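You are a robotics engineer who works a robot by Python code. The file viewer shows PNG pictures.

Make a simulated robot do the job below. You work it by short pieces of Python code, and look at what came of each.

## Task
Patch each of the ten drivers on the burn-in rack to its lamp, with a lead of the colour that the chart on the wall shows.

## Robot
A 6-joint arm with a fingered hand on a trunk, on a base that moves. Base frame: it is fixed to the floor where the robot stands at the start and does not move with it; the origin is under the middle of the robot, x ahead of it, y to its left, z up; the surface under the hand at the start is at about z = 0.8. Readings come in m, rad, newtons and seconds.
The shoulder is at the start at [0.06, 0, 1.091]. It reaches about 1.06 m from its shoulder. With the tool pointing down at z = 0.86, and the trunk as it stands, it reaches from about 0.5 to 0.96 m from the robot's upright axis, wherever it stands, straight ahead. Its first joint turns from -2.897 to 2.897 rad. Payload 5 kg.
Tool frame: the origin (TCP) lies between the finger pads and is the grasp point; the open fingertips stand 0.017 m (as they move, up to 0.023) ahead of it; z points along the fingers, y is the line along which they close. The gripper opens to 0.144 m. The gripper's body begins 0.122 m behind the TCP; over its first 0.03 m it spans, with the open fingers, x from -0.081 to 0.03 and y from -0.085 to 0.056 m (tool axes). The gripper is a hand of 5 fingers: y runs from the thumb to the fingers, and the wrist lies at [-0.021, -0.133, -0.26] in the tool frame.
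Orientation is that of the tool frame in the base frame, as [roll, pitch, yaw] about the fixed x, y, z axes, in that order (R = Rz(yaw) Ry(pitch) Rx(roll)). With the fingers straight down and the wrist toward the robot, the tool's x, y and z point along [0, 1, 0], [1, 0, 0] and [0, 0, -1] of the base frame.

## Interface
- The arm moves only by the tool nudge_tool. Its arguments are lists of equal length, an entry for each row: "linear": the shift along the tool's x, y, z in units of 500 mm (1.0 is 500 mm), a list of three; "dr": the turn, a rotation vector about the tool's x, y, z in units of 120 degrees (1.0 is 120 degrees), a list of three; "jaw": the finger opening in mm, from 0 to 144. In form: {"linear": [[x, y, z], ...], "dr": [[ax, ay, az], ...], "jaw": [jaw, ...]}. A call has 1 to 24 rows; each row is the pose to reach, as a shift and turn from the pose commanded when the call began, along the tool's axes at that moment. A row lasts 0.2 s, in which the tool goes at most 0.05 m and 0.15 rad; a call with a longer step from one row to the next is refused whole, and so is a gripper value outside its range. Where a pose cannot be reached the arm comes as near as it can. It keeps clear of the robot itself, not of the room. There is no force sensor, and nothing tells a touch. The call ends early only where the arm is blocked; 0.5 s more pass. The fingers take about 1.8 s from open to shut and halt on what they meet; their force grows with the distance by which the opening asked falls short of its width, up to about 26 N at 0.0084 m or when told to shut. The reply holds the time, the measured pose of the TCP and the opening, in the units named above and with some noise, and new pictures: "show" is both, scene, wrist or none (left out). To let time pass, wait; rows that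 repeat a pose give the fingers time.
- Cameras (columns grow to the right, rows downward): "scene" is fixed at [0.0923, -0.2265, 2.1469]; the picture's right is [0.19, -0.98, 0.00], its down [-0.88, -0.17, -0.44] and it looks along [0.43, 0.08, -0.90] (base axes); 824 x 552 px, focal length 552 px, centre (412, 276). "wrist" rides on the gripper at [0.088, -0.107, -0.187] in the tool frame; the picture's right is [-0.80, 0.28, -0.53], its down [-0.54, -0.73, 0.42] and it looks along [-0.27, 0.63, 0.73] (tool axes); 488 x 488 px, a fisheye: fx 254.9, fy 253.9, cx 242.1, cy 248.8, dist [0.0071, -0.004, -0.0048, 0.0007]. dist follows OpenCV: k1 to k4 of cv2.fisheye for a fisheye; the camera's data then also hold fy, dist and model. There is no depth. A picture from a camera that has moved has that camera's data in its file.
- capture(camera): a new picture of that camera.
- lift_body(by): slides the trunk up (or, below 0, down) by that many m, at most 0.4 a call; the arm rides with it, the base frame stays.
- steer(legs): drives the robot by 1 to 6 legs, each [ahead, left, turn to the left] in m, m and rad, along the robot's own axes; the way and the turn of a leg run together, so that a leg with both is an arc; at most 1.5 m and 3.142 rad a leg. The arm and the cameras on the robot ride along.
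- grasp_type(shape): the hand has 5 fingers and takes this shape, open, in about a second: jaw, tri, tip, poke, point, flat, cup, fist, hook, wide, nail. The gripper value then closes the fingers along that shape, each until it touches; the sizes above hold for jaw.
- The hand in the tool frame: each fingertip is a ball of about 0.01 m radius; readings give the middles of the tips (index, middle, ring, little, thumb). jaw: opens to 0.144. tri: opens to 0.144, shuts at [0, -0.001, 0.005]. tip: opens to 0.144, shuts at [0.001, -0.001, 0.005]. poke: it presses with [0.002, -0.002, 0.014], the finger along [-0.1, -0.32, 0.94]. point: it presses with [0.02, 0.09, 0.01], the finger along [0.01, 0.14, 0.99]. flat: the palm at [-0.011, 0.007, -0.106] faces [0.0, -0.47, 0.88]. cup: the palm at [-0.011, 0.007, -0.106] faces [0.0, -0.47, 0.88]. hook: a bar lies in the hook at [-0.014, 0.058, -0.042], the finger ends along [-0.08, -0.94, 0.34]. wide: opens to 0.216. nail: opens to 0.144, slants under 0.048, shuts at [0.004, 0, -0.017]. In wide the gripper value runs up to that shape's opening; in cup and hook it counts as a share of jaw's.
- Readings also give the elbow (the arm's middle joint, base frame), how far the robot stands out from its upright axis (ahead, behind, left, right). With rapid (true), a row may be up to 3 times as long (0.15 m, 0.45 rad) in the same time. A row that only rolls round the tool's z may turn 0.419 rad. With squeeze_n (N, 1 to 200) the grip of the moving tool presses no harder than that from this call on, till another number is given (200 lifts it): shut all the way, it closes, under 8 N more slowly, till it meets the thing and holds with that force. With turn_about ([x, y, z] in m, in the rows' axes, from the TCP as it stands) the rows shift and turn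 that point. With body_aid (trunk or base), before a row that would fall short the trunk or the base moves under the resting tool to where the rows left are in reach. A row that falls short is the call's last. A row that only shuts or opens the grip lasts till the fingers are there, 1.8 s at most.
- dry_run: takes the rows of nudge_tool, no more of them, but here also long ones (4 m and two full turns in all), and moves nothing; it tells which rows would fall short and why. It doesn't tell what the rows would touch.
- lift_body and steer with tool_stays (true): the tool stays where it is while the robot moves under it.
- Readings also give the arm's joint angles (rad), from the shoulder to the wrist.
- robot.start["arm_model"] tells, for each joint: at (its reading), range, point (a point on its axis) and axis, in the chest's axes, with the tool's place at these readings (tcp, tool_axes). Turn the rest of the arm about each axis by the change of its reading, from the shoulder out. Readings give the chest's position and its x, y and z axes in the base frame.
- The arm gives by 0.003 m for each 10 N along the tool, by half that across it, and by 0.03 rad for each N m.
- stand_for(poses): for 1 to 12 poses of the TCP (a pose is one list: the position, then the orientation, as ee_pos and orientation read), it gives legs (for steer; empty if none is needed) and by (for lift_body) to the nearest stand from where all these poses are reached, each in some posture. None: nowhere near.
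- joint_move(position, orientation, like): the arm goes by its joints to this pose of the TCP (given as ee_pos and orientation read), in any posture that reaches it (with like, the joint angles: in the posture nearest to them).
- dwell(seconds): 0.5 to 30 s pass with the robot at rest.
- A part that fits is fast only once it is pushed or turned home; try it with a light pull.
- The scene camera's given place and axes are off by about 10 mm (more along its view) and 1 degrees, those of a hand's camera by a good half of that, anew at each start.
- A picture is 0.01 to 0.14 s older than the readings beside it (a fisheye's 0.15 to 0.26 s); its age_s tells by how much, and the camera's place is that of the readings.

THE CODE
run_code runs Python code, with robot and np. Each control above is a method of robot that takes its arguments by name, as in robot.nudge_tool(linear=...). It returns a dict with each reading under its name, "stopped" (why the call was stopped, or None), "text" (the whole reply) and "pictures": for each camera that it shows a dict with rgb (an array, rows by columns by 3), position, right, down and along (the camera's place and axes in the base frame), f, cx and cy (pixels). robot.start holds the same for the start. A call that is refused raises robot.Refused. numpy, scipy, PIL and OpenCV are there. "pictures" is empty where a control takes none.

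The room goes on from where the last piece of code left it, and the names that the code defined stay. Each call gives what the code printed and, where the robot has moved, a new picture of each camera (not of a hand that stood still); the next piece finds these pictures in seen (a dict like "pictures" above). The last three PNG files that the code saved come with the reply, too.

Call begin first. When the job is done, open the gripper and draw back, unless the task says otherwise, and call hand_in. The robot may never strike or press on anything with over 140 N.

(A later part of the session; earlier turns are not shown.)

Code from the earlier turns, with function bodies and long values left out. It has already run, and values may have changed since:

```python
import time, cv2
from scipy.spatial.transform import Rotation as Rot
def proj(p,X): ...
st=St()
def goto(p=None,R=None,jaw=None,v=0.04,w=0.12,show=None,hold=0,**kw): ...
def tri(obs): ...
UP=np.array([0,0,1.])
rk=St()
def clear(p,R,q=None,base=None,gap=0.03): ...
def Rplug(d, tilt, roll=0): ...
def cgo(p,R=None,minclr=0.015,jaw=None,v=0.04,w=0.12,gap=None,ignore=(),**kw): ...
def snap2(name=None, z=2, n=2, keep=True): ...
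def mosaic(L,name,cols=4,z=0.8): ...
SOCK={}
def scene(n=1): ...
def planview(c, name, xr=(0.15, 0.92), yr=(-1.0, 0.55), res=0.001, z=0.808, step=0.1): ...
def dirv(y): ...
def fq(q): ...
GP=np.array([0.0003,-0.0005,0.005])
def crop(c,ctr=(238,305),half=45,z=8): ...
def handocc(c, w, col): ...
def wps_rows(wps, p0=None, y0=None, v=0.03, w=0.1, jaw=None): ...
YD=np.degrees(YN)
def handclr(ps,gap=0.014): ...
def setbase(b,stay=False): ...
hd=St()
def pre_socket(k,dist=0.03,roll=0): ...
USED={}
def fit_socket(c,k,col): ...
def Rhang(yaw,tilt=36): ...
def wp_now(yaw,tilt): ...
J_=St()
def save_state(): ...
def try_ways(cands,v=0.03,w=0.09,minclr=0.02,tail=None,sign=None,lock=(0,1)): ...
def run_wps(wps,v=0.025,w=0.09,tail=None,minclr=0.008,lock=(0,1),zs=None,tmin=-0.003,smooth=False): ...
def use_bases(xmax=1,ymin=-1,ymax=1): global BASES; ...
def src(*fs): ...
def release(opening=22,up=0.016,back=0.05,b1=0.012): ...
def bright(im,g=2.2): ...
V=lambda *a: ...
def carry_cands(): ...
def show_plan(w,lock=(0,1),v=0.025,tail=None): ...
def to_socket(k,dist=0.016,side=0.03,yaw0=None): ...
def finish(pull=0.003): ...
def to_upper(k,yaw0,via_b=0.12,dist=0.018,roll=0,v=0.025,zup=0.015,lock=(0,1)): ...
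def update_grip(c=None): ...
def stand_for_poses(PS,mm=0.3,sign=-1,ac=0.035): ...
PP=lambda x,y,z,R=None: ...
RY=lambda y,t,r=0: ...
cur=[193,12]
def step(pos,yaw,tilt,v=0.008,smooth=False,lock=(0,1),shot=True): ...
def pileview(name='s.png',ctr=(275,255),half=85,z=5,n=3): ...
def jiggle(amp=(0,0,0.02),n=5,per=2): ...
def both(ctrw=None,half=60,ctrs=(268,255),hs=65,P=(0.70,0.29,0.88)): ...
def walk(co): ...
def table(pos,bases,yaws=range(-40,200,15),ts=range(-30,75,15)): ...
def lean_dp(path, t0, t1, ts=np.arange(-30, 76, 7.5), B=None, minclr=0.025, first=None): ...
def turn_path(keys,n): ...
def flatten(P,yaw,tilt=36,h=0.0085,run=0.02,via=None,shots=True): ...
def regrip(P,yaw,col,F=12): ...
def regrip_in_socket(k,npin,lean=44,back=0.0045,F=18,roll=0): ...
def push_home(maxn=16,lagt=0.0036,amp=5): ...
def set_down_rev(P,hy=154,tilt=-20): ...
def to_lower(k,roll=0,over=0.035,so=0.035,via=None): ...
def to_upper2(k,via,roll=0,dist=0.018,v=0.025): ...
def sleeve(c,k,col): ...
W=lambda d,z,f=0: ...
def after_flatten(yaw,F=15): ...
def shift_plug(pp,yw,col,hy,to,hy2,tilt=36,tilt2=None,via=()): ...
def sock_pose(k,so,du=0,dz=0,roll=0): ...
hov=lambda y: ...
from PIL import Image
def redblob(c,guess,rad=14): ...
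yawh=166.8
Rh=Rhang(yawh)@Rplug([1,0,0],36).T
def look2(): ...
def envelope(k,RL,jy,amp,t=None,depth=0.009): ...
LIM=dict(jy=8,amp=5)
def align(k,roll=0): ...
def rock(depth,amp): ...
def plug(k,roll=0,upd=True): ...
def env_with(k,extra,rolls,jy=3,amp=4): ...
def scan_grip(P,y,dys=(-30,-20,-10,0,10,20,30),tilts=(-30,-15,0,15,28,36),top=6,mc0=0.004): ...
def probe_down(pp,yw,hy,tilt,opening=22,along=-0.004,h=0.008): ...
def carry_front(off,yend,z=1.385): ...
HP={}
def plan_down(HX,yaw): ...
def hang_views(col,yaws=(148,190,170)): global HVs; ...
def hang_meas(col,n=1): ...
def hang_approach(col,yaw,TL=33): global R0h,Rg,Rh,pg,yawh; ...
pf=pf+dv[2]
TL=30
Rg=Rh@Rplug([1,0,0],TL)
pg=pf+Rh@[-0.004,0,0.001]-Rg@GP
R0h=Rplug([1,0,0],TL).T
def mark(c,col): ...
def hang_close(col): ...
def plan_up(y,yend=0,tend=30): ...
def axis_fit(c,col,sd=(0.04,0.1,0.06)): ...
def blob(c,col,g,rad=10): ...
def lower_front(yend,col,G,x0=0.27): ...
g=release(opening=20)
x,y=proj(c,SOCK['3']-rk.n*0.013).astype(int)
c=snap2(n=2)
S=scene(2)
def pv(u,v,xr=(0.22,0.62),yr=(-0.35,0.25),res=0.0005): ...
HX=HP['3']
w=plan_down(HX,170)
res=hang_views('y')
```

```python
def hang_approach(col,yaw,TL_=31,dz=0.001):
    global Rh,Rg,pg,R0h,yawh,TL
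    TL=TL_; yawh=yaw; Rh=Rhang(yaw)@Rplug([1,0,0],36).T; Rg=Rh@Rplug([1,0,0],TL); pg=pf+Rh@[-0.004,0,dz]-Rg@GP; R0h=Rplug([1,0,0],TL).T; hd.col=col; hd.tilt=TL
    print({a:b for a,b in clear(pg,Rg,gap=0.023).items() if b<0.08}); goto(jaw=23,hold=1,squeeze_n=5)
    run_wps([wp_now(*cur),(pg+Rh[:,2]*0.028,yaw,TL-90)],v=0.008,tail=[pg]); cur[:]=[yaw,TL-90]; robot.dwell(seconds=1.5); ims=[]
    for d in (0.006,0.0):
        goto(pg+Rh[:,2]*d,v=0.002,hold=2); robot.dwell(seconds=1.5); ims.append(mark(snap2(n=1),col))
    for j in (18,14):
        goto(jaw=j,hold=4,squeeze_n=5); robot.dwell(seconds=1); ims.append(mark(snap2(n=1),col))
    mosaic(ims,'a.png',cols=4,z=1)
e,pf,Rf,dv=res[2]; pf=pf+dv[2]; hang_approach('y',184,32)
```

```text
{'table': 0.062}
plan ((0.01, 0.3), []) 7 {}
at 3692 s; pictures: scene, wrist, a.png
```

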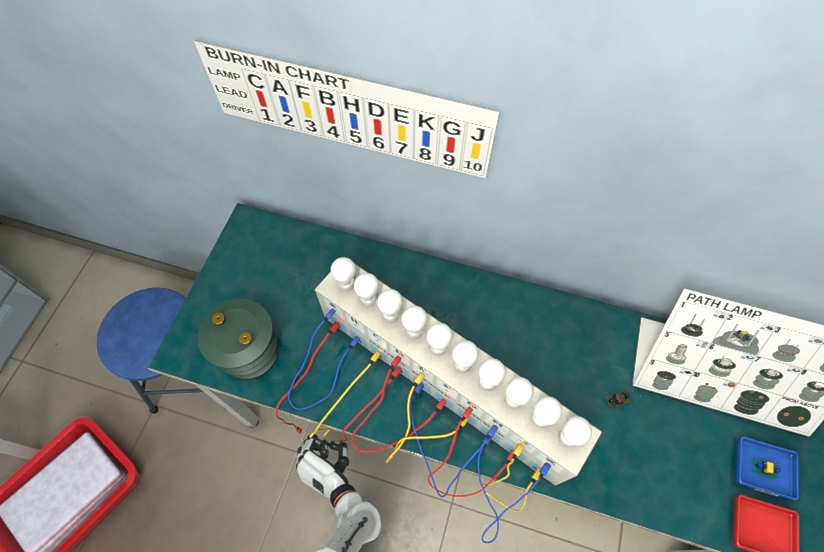

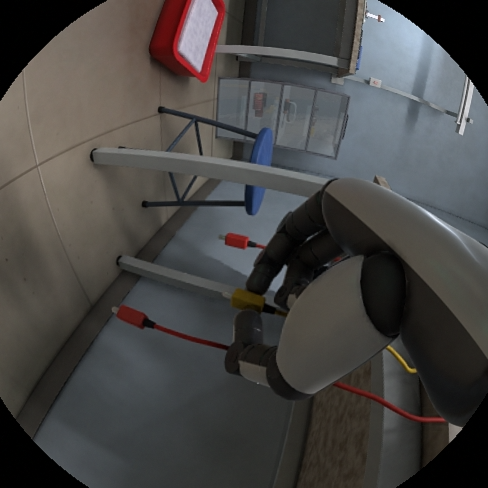

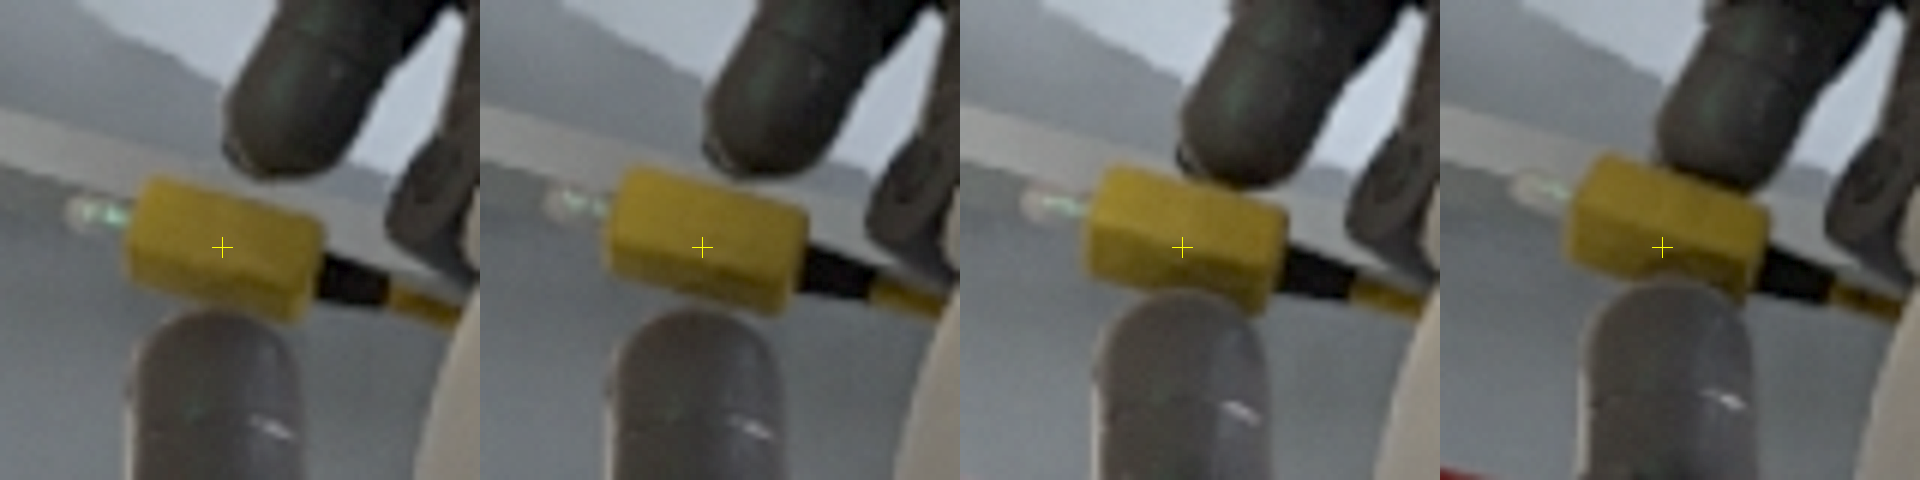

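```python
goto(jaw=21,hold=3); goto(st.p+Rh[:,2]*0.003,v=0.002,hold=2); robot.dwell(seconds=1.5); ims=[mark(snap2(n=1),'y')]
for j in (17,14):
    goto(jaw=j,hold=4,squeeze_n=5); robot.dwell(seconds=1); ims.append(mark(snap2(n=1),'y'))
mosaic(ims,'a.png',cols=3,z=1)
```

```text
at 3707 s; pictures: scene, wrist, a.png
```

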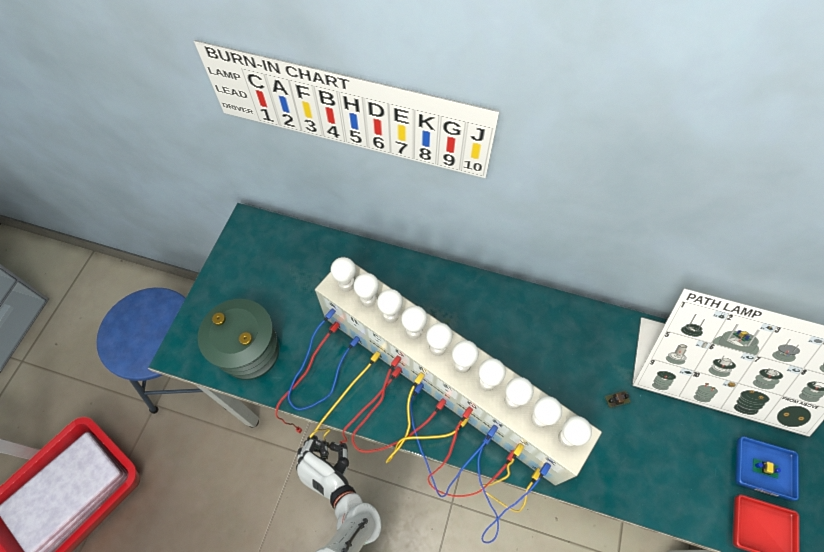

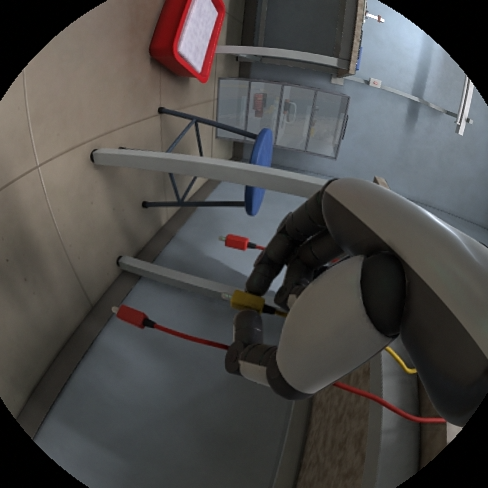

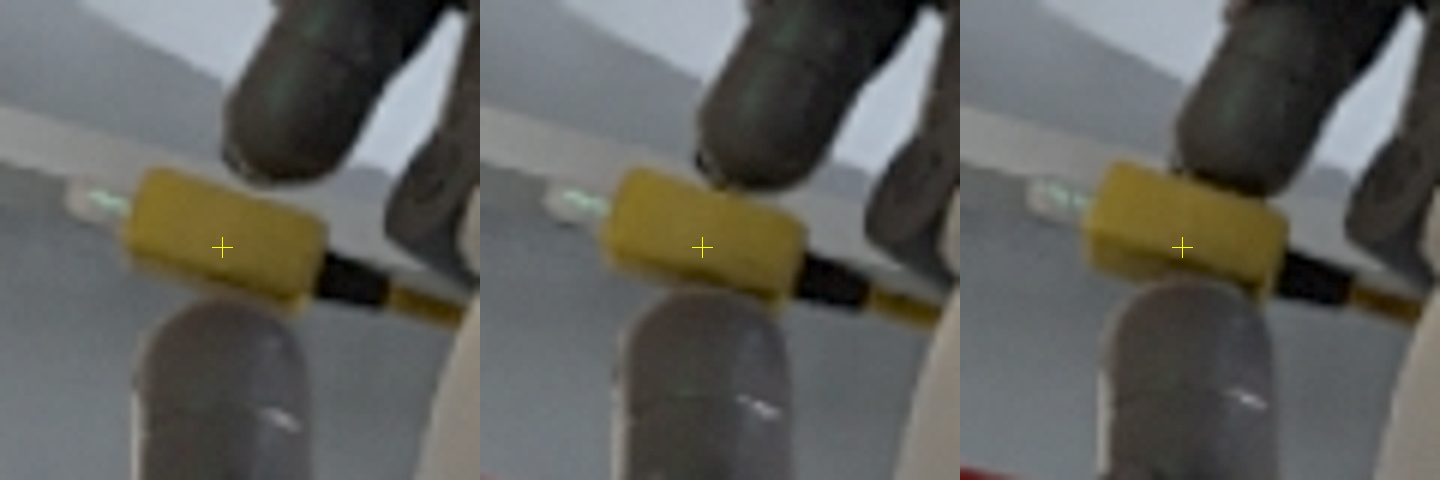

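```python
hang_close('y')
```

```text
5 0.0091 [[0.0041, 0.014, -0.0158], [0.0028, -0.0164, -0.0176]]
12 0.0077 [[0.0048, 0.0139, -0.0162], [0.0034, -0.0146, -0.0187]]
18 0.0075 [[0.0048, 0.0139, -0.0162], [0.0029, -0.014, -0.0178]]
at 3715 s; pictures: scene, wrist, a.png
```

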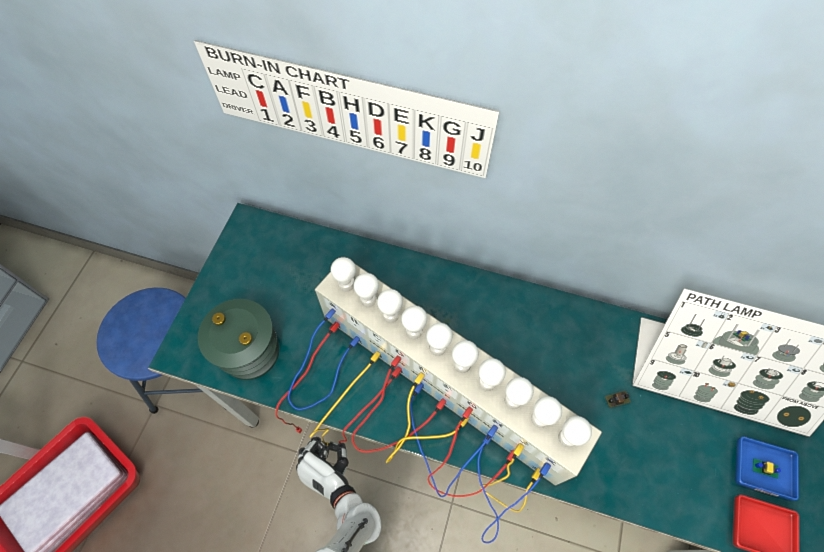

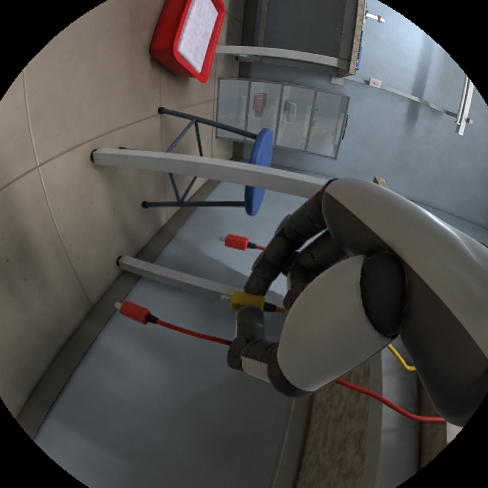

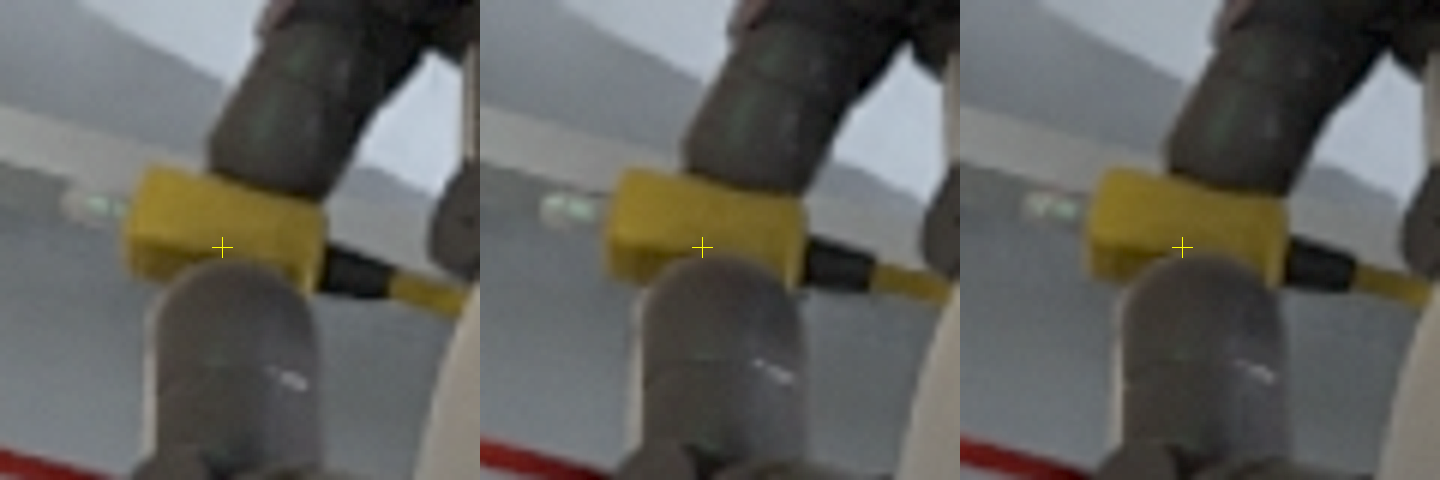

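```python
hd.p=np.array([0.0065,-0.001,-0.0145])
def plan_up(y,yend=0,tend=30,xs=(0.17,),z1=0.64,top=(0.24,0.99)):
    y0=cur[0]; cands=[]; p1=st.p+dirv(np.radians(y0))*0.06+UP*0.025
    for x in xs:
        for (f1,t1),(f2,t2) in [((0.2,-10),(0.5,-40)),((0.1,-25),(0.4,-50)),((0.3,-30),(0.6,-54)),((0.4,30),(0.8,-10)),((0.25,-30),(0.5,-54)),((0.0,-30),(0.3,-54)),((0.2,10),(0.5,-30))]:
            cands.append([wp_now(*cur),(p1,y0,cur[1]),(V(0.20,y,z1),min(y0,165),-54),(V(x,y,0.74),yend+(y0-yend)*f2,t2),(V(x,y,0.87),yend+(y0-yend)*f1,t1),(V(top[0],y,top[1]),yend,tend)])
    return try_ways(cands)
w=plan_up(0.035,z1=0.655); run_wps(w,v=0.018,minclr=0.02); cur[:]=[0,30]; c=snap2(n=2); p,R=axis_fit(c,'y')
```

```text
[(0.04, 0), (0.05, 6), (0.12, 2), (0.7, 4), (0.75, 3), (1.46, 1), (2.2, 5)]
plan ((0.04, 0.3), []) 58 {}
0 [ 0.0058 -0.0009 -0.0137] [-1.9 -1.   1.6] 1.41
-8 [ 0.0061 -0.001  -0.0139] [-1.9 -2.7  2.8] 1.42
8 [ 0.0057 -0.001  -0.0142] [-2.3  3.9 -0.5] 1.41
at 3731 s; pictures: scene, wrist, a.png
```

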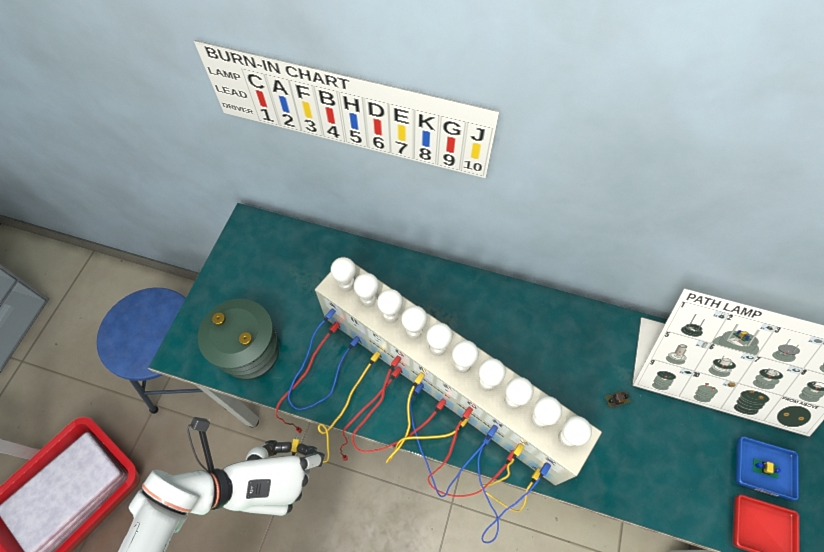

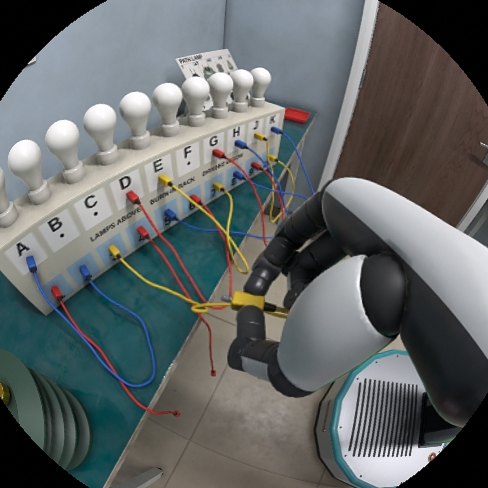

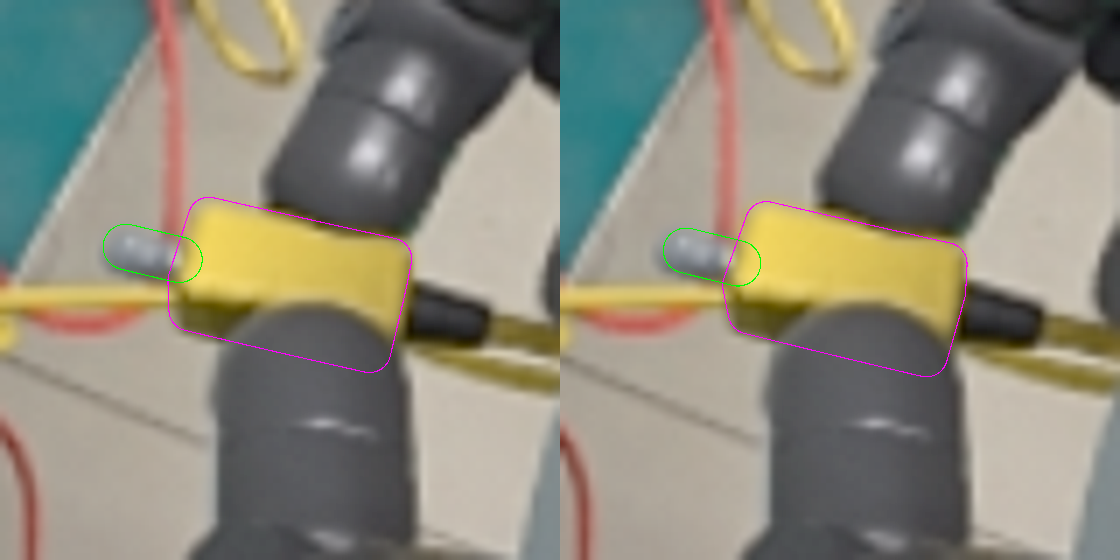

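```python
hd.p=np.array([0.0058,-0.001,-0.0138]); hd.tilt=32; hd.R=Rplug([1,0,0],32).T@Rot.from_rotvec(np.radians([-2,0,2])).as_matrix(); t=hd.tilt; use_bases(xmax=-0.15)
def go_upper(k,RL,via,jy=6,amp=4):
    t=hd.tilt; LIM.update(jy=jy,amp=amp); print(envelope(k,RL,jy,amp)[0]); PS=envelope(k,RL,jy,amp)[1]+envelope(k,RL,0,amp)[1]
    p1=pre_socket(k,0.04,RL)[0]; p=pre_socket(k,0.02,RL)[0]
    w=[wp_now(*cur)]+via+[(p1+UP*0.035,YD,t,RL),(p,YD,t,RL)]
    b=stand_for_poses(PS+[(x[0],RY(*x[1:])) for x in w[len(via):]],mm=0.3); print(handclr(wps_rows([tuple(x)+(0,)*(4-len(x)) for x in w],v=0.01,w=0.09)))
    run_wps(w[:len(via)+1],v=0.015); setbase(b,True); w[len(via)]=(st.p.copy(),)+tuple(via[-1][1:])
    run_wps(w[len(via):],v=0.010,tail=[pre_socket(k,-0.012,RL)[0]],minclr=0.008); cur[:]=[YD,t]
    goto(jaw=0,hold=3,squeeze_n=20); c=snap2(n=2); return axis_fit(c,hd.col,sd=(0.04,0.04,0.1))
p,R=go_upper('F',0,[(V(0.29,-0.06,1.02),-12,t),(V(0.33,-0.19,1.02),YD,t)])
```

```text
{'rack': 0.003, 'lamps': 0.029, 'plugs': 0.007}
stand [-0.35  0.1   0.    1.16] 0.31
{'table': 0.125, 'rack': 0.037, 'lamps': 0.063, 'plamp': 0.21, 'wall': 0.397, 'sheet': 0.49, 'plugs': 0.017}
plan ((0.08, 0.3), []) 18 {}
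  tool moved by [-0.0002 -0.0013 -0.0014] base [-0.3515  0.0992 -0.0004  1.1746]
plan ((0.0, 0.3), []) 14 {'rack': 0.037, 'plugs': 0.017}
0 [ 0.0064  0.001  -0.0143] [-3.4  0.6  7.9] 2.11
-8 [ 0.0064 -0.0003 -0.0137] [-2.6 -6.8  1.6] 1.99
8 [ 0.0066  0.0004 -0.0152] [-2.3  2.5  8.1] 2.10
at 3745 s; pictures: scene, wrist, a.png
```

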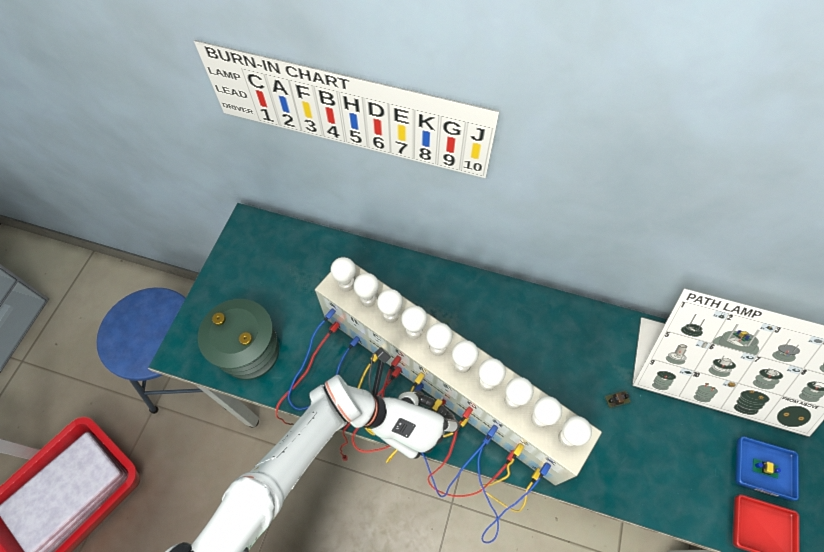

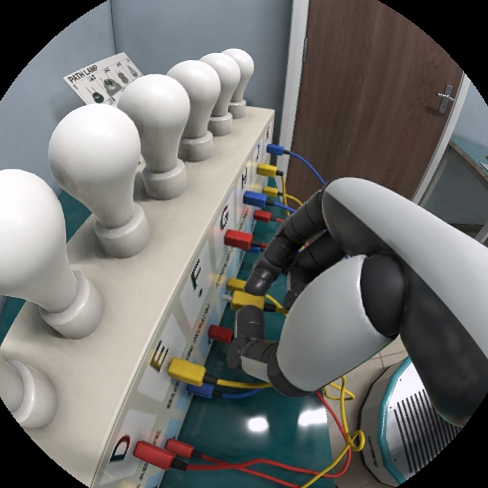

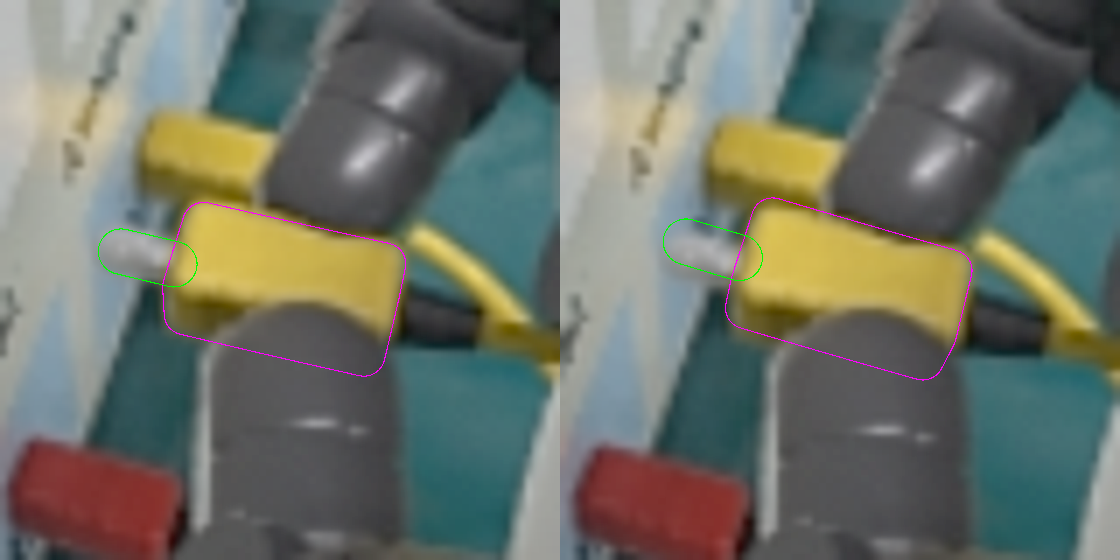

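```python
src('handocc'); 
if '_handocc0' not in globals(): _handocc0=handocc
def handocc(c,w,col):
    occ=_handocc0(c,w,col).copy(); H,W=occ.shape; m=np.zeros((H,W),np.uint8)
    for k,cc in USED.items():
        if cc!=col or k==J_.k and False: continue
        pts=[SOCK[k]-rk.n*b+rk.u*a+UP*z for b in (-0.002,0.03) for a in (-0.008,0.008) for z in (-0.008,0.008)]
        uv=proj(c,np.array(pts))-[w.x0,w.y0]; cv2.fillConvexPoly(m,cv2.convexHull(np.round(uv).astype(np.int32)),1)
    return occ|(cv2.dilate(m,np.ones((5,5),np.uint8))>0)
c=snap2(n=2); p,R=axis_fit(c,'y',sd=(0.04,0.04,0.1))
```

```text
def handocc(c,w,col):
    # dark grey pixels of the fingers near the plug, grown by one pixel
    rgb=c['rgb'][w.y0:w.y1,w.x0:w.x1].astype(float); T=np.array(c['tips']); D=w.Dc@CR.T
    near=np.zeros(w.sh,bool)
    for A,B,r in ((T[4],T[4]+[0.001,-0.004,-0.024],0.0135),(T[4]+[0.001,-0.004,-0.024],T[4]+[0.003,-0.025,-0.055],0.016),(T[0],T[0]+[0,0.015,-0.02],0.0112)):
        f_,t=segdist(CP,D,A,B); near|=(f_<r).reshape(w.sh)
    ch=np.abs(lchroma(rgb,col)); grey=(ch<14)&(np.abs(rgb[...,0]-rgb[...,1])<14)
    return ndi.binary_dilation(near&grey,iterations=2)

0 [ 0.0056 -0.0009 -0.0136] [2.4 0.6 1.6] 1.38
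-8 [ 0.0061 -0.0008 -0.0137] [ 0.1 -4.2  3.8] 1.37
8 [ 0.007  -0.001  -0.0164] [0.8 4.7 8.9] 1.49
at 3746 s; pictures: scene, wrist, a.png
```

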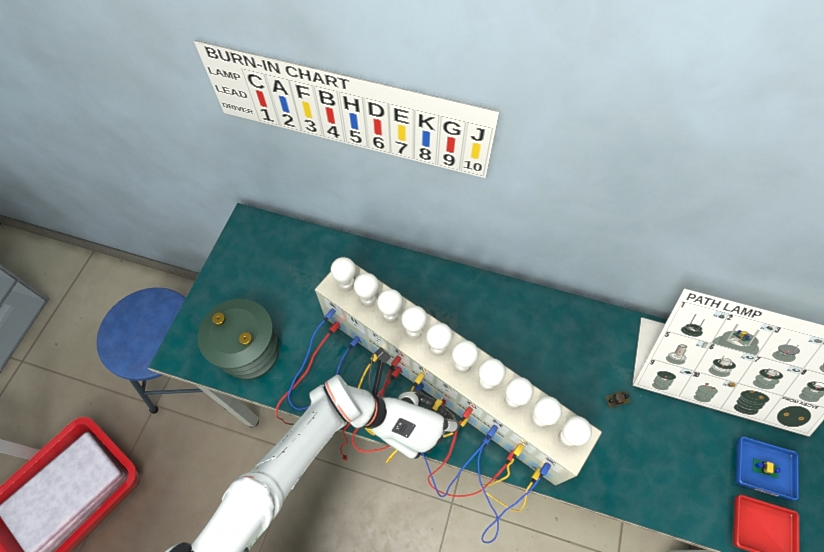

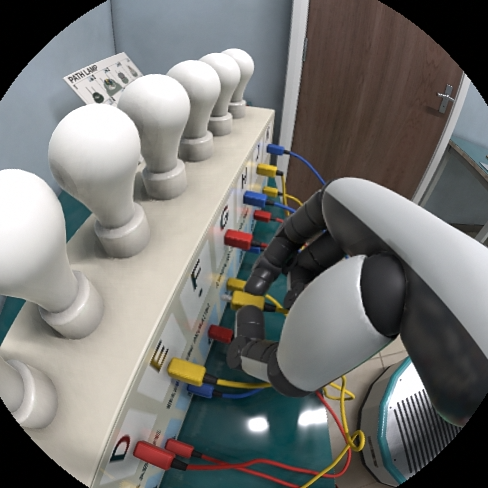

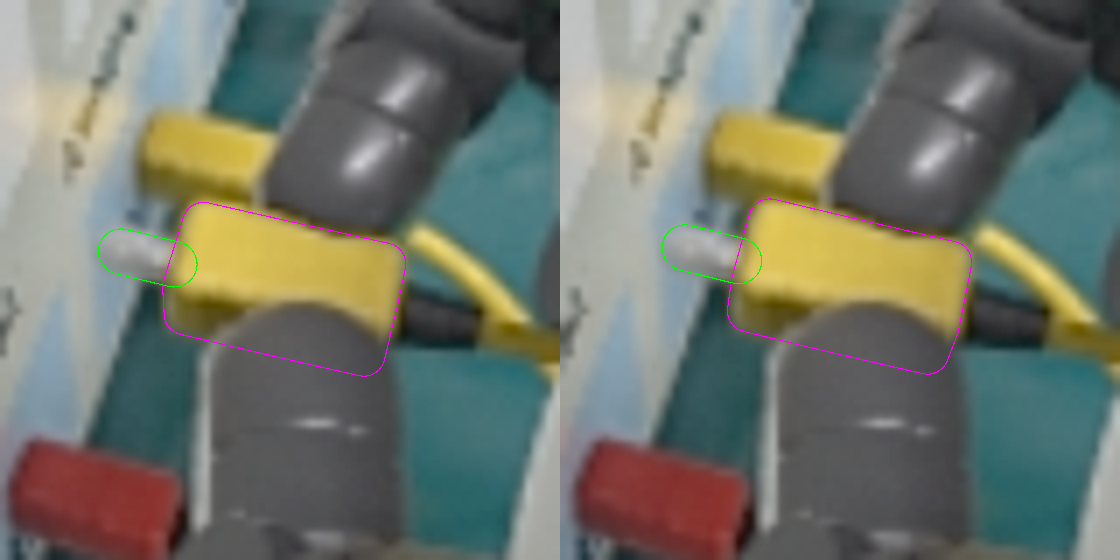

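```python
hd.p=np.array([0.0056,-0.001,-0.0137]); print(plug('F',0,upd=False))
```

```text
{'rack': 0.008, 'lamps': 0.034, 'plugs': 0.011}
few dots 1
F pin(u,n,z) [  1.  -20.4   0. ] yaw,pitch [-1.8 -0.1] slip 0.1 fit 1.37 dots 0 lag 0.8
few dots 1
F pin(u,n,z) [ -1.1 -11.5   1. ] yaw,pitch [-4.7  0.4] slip 0.1 fit 0.95 dots 0 lag -1.0
few dots 0
F pin(u,n,z) [-0.5 -6.4  0.6] yaw,pitch [-5.4 -0.3] slip 0.1 fit 0.79 dots 0 lag -0.7
(0, 0) few dots 0
F pin(u,n,z) [-0.9 -0.5 -0.7] yaw,pitch [-5.3  0. ] slip -0.8 fit 0.71 dots 0 lag 0.6
mouth True
  d 4.0 gap 7.6 few dots 0
F pin(u,n,z) [-1.   1.8 -0.3] yaw,pitch [-6.3  0.2] slip -1.1 fit 0.75 dots 0 lag 1.3
  d 5.6 gap 7.1 few dots 0
F pin(u,n,z) [-0.7  3.3 -0.4] yaw,pitch [-5.5  0.3] slip -1.4 fit 0.82 dots 0 lag 1.0
  d 7.2 gap 6.9 few dots 0
F pin(u,n,z) [-1.3  5.2  0.3] yaw,pitch [-4.5  0.3] slip -1.2 fit 0.74 dots 0 lag 0.6
  d 8.8 gap 7.6 few dots 0
F pin(u,n,z) [-0.5  5.9 -0.4] yaw,pitch [-3.7  0.4] slip -1.1 fit 0.89 dots 0 lag 2.3
  d 10.0 gap 7.8 few dots 0
F pin(u,n,z) [-0.4  6.9 -0.3] yaw,pitch [-2.2  0.4] slip -0.9 fit 1.25 dots 0 lag 2.7
  d 11.2 gap 7.9 few dots 0
F pin(u,n,z) [-0.5  6.6 -0.9] yaw,pitch [-2.1  0.3] slip -1.4 fit 1.19 dots 0 lag 3.8
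pull few dots 0
F pin(u,n,z) [-1.   6.1  0. ] yaw,pitch [-3.2  0.1] slip 0.9 fit 1.30 dots 0 lag -3.4
{'rack': 0.023, 'plugs': 0.016}
few dots 0
F gap to face -0.1 mm roll,pitch,yaw [-2.4 -1.4  0.2] fit 0.84 dots 0
True
at 3787 s; pictures: scene, wrist, a.png
```

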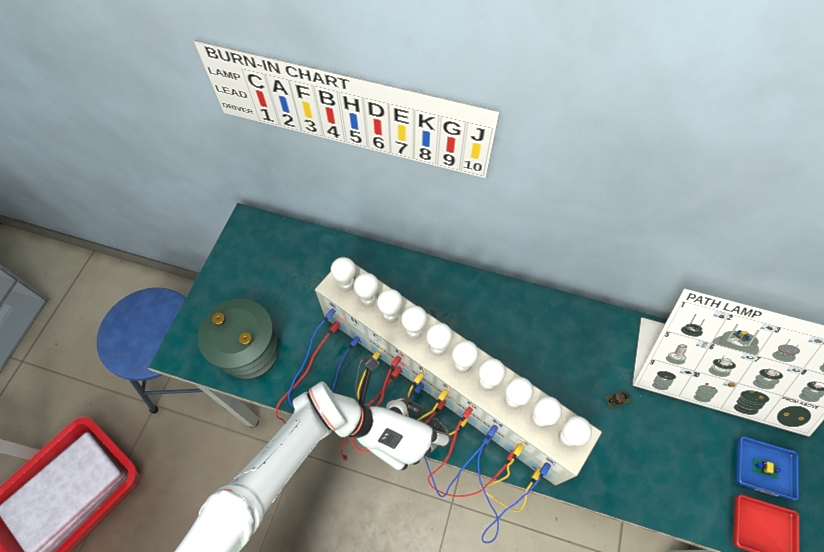

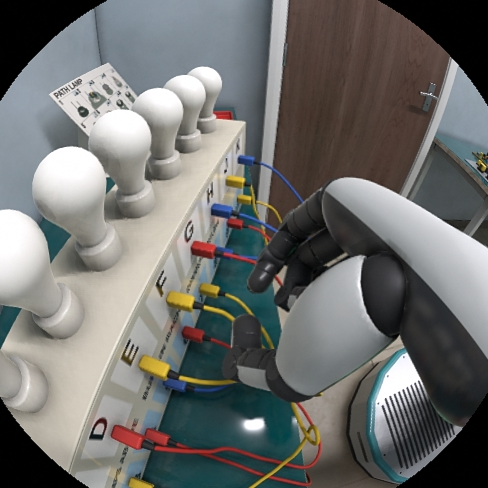

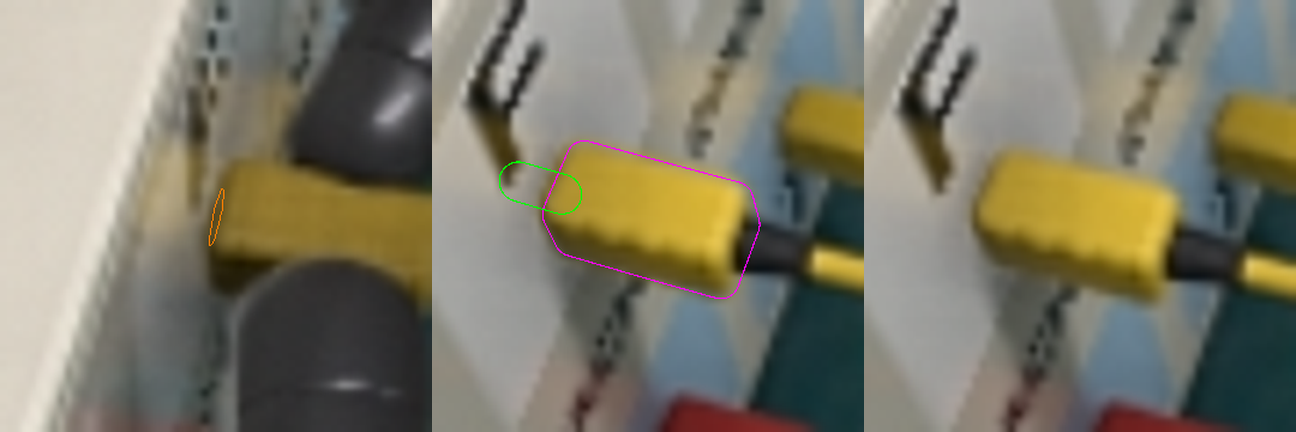

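```python
def back_and_look(y=0.06):
    global c,S
    cgo(st.p+UP*0.10,minclr=0.01,v=0.015); cur[:]=[np.degrees(np.arctan2(st.R[1,0],st.R[0,0])),hd.tilt]
    cgo(st.p+UP*0.02-rk.n*0.03,RY(-10,32,0),minclr=0.02,v=0.02); cur[:]=[-10,32]
    use_bases(xmax=-0.3); setbase(V(-0.45,0.05,0,1.16),True); run_wps([wp_now(*cur),(V(0.25,y-0.04,1.03),10,30),(V(0.16,y,0.95),50,10)],v=0.02); cur[:]=[50,10]; robot.dwell(seconds=1)
    c=snap2(n=2); S=scene(2); planview(S,'s.png',xr=(0.22,0.62),yr=(-0.35,0.25),res=0.0005,step=0.05); Image.fromarray(bright(c['rgb'],1.6)).resize((976,976),Image.BICUBIC).save('a.png')
back_and_look()
```

```text
tool moved by [0.0009 0.0013 0.0009] base [-0.4491  0.0483  0.0008  1.1731]
plan ((0.56, 0.2), []) 25 {}
at 3801 s; pictures: scene, wrist, s.png, a.png
```

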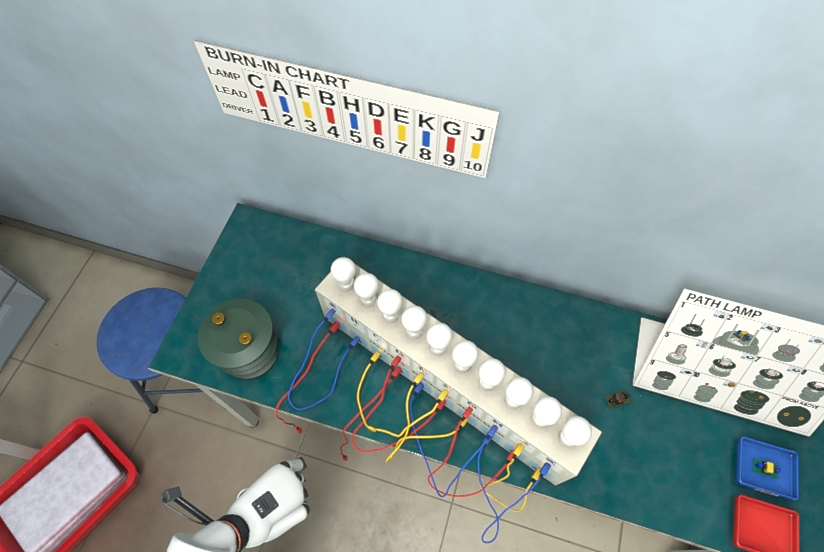

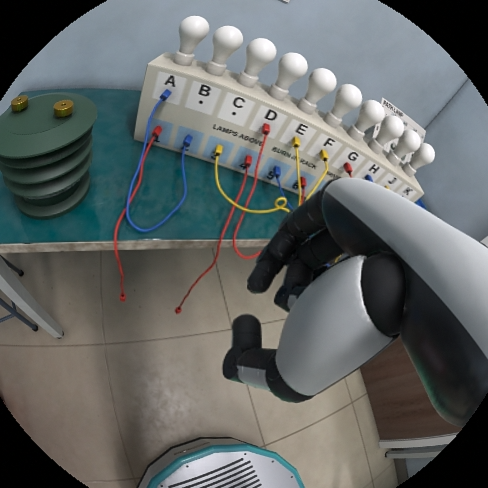

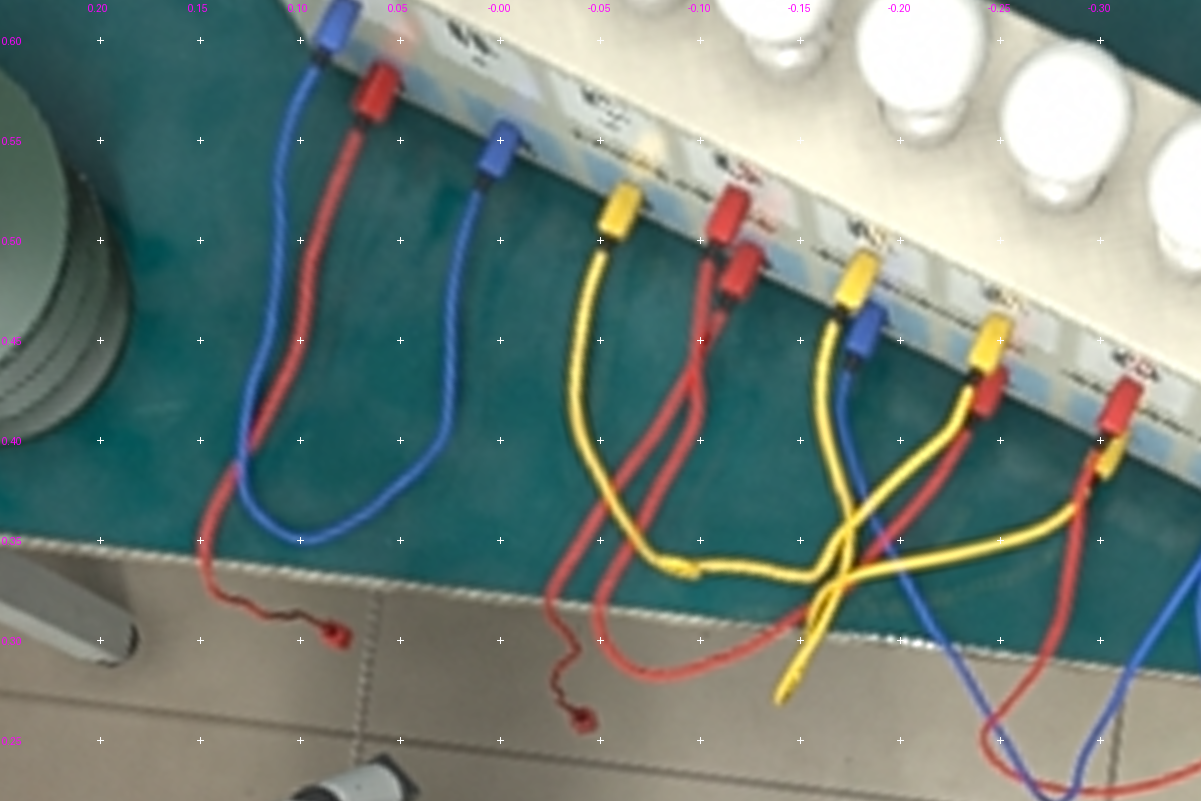

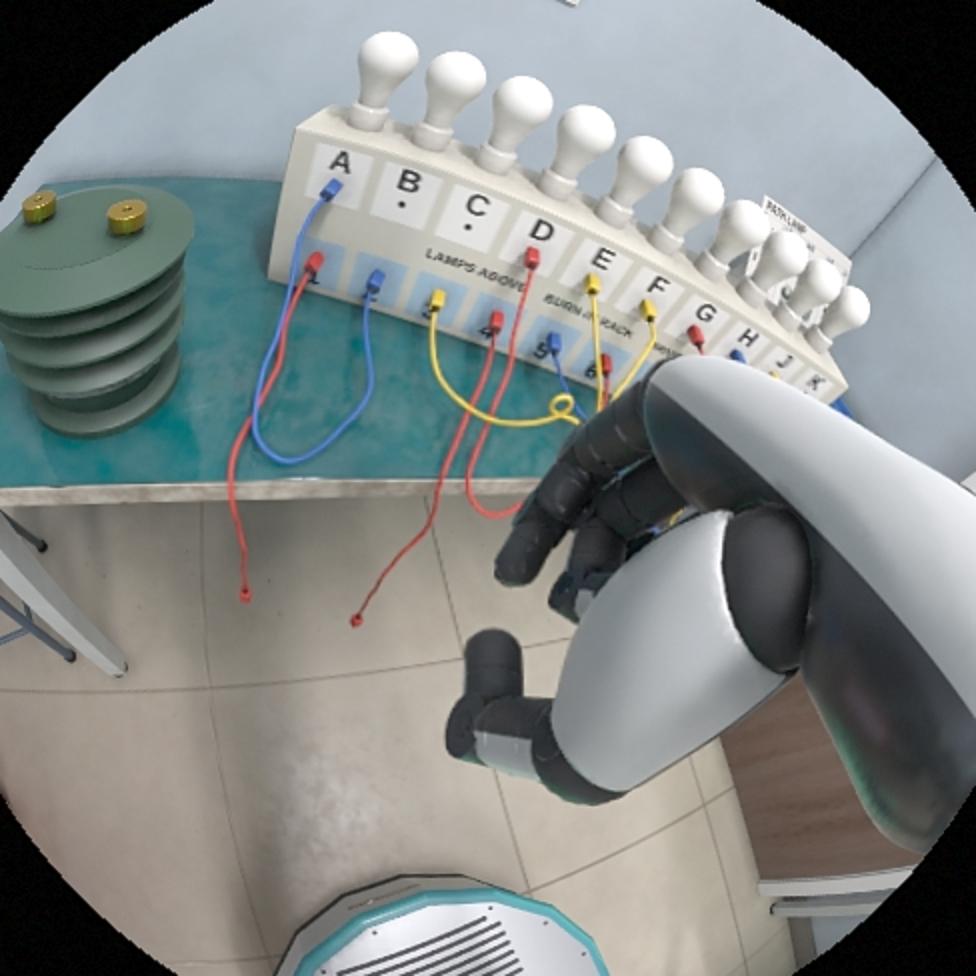

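```python
HX=HP['4']+V(0.003,0,-0.006); goto(jaw=23,hold=1)
w=plan_down(HX,170); run_wps(w,v=0.025,minclr=0.02); cur[:]=[170,-54]; robot.dwell(seconds=1)
res=hang_views('r')
```

```text
[(0.02, 11), (0.03, 5), (0.04, 7), (0.1, 1), (0.69, 8), (0.72, 6), (0.8, 0), (0.8, 2), (2.27, 4), (2.36, 10), (2.4, 9), (2.71, 3)]
plan ((0.02, 0.3), []) 42 {}
plan ((0.02, 0.3), []) 5 {}
plan ((0.57, 0.2), []) 9 {}
plan ((0.03, 0.3), []) 4 {}
0.83 [0.3041 0.0015 0.4876] face -169 axis [-0.02  0.   -1.  ] dv 3.4
1.48 [0.3075 0.0031 0.4867] face 125 axis [-0.08  0.   -1.  ] dv 4.5
0.74 [0.3019 0.0012 0.4883] face -167 axis [-0.02  0.   -1.  ] dv 1.3
0.90 [0.2994 0.0008 0.4894] face 105 axis [-0.03  0.   -1.  ] dv 0.6
1.06 [0.3012 0.0013 0.4888] face 99 axis [-0.03 -0.   -1.  ] dv 6.2
at 3824 s; pictures: scene, wrist, a.png
```

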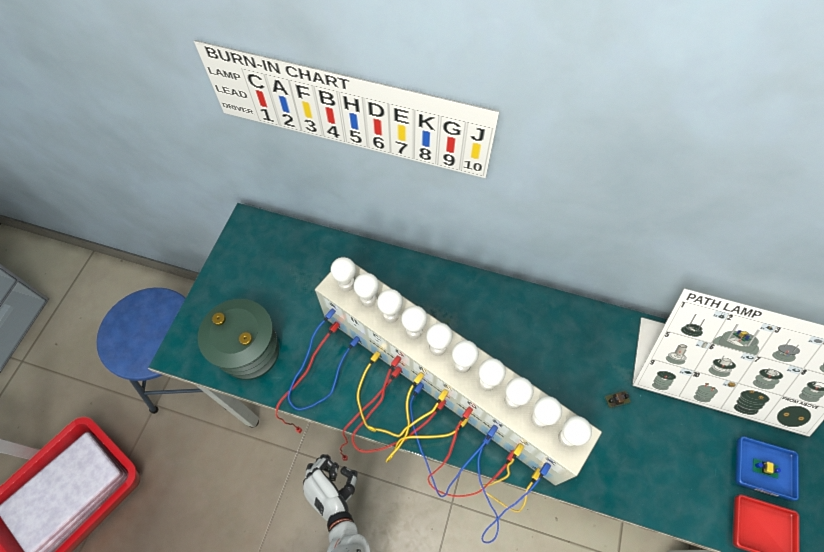

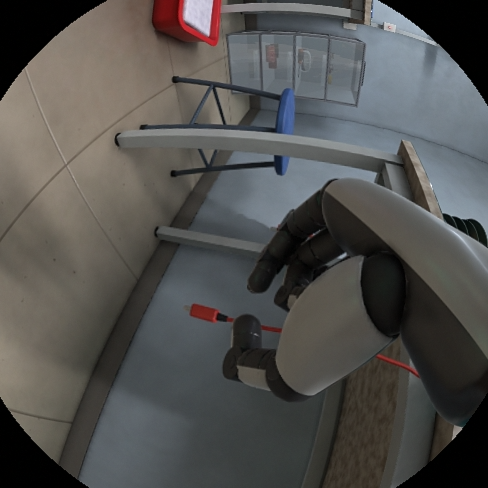

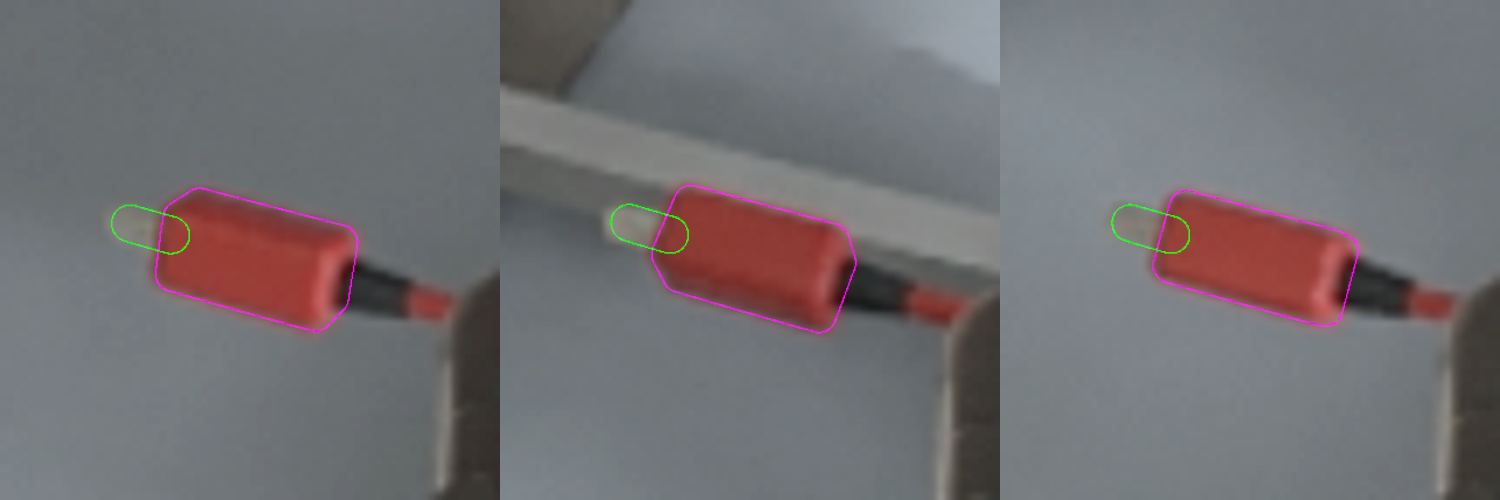

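```python
e,pf,Rf,dv=res[2]; pf=pf+dv[2]; hang_approach('r',189,31,dz=0.002)
```

```text
{}
plan ((1.71, 0.3), [(0, [-0.45, 0.05, 0.0, 1.0])]) 6 {}
  tool moved by [ 0.0009 -0.0004  0.0002] base [-0.4483  0.0506  0.0008  1.0035]
at 3847 s; pictures: scene, wrist, a.png
```

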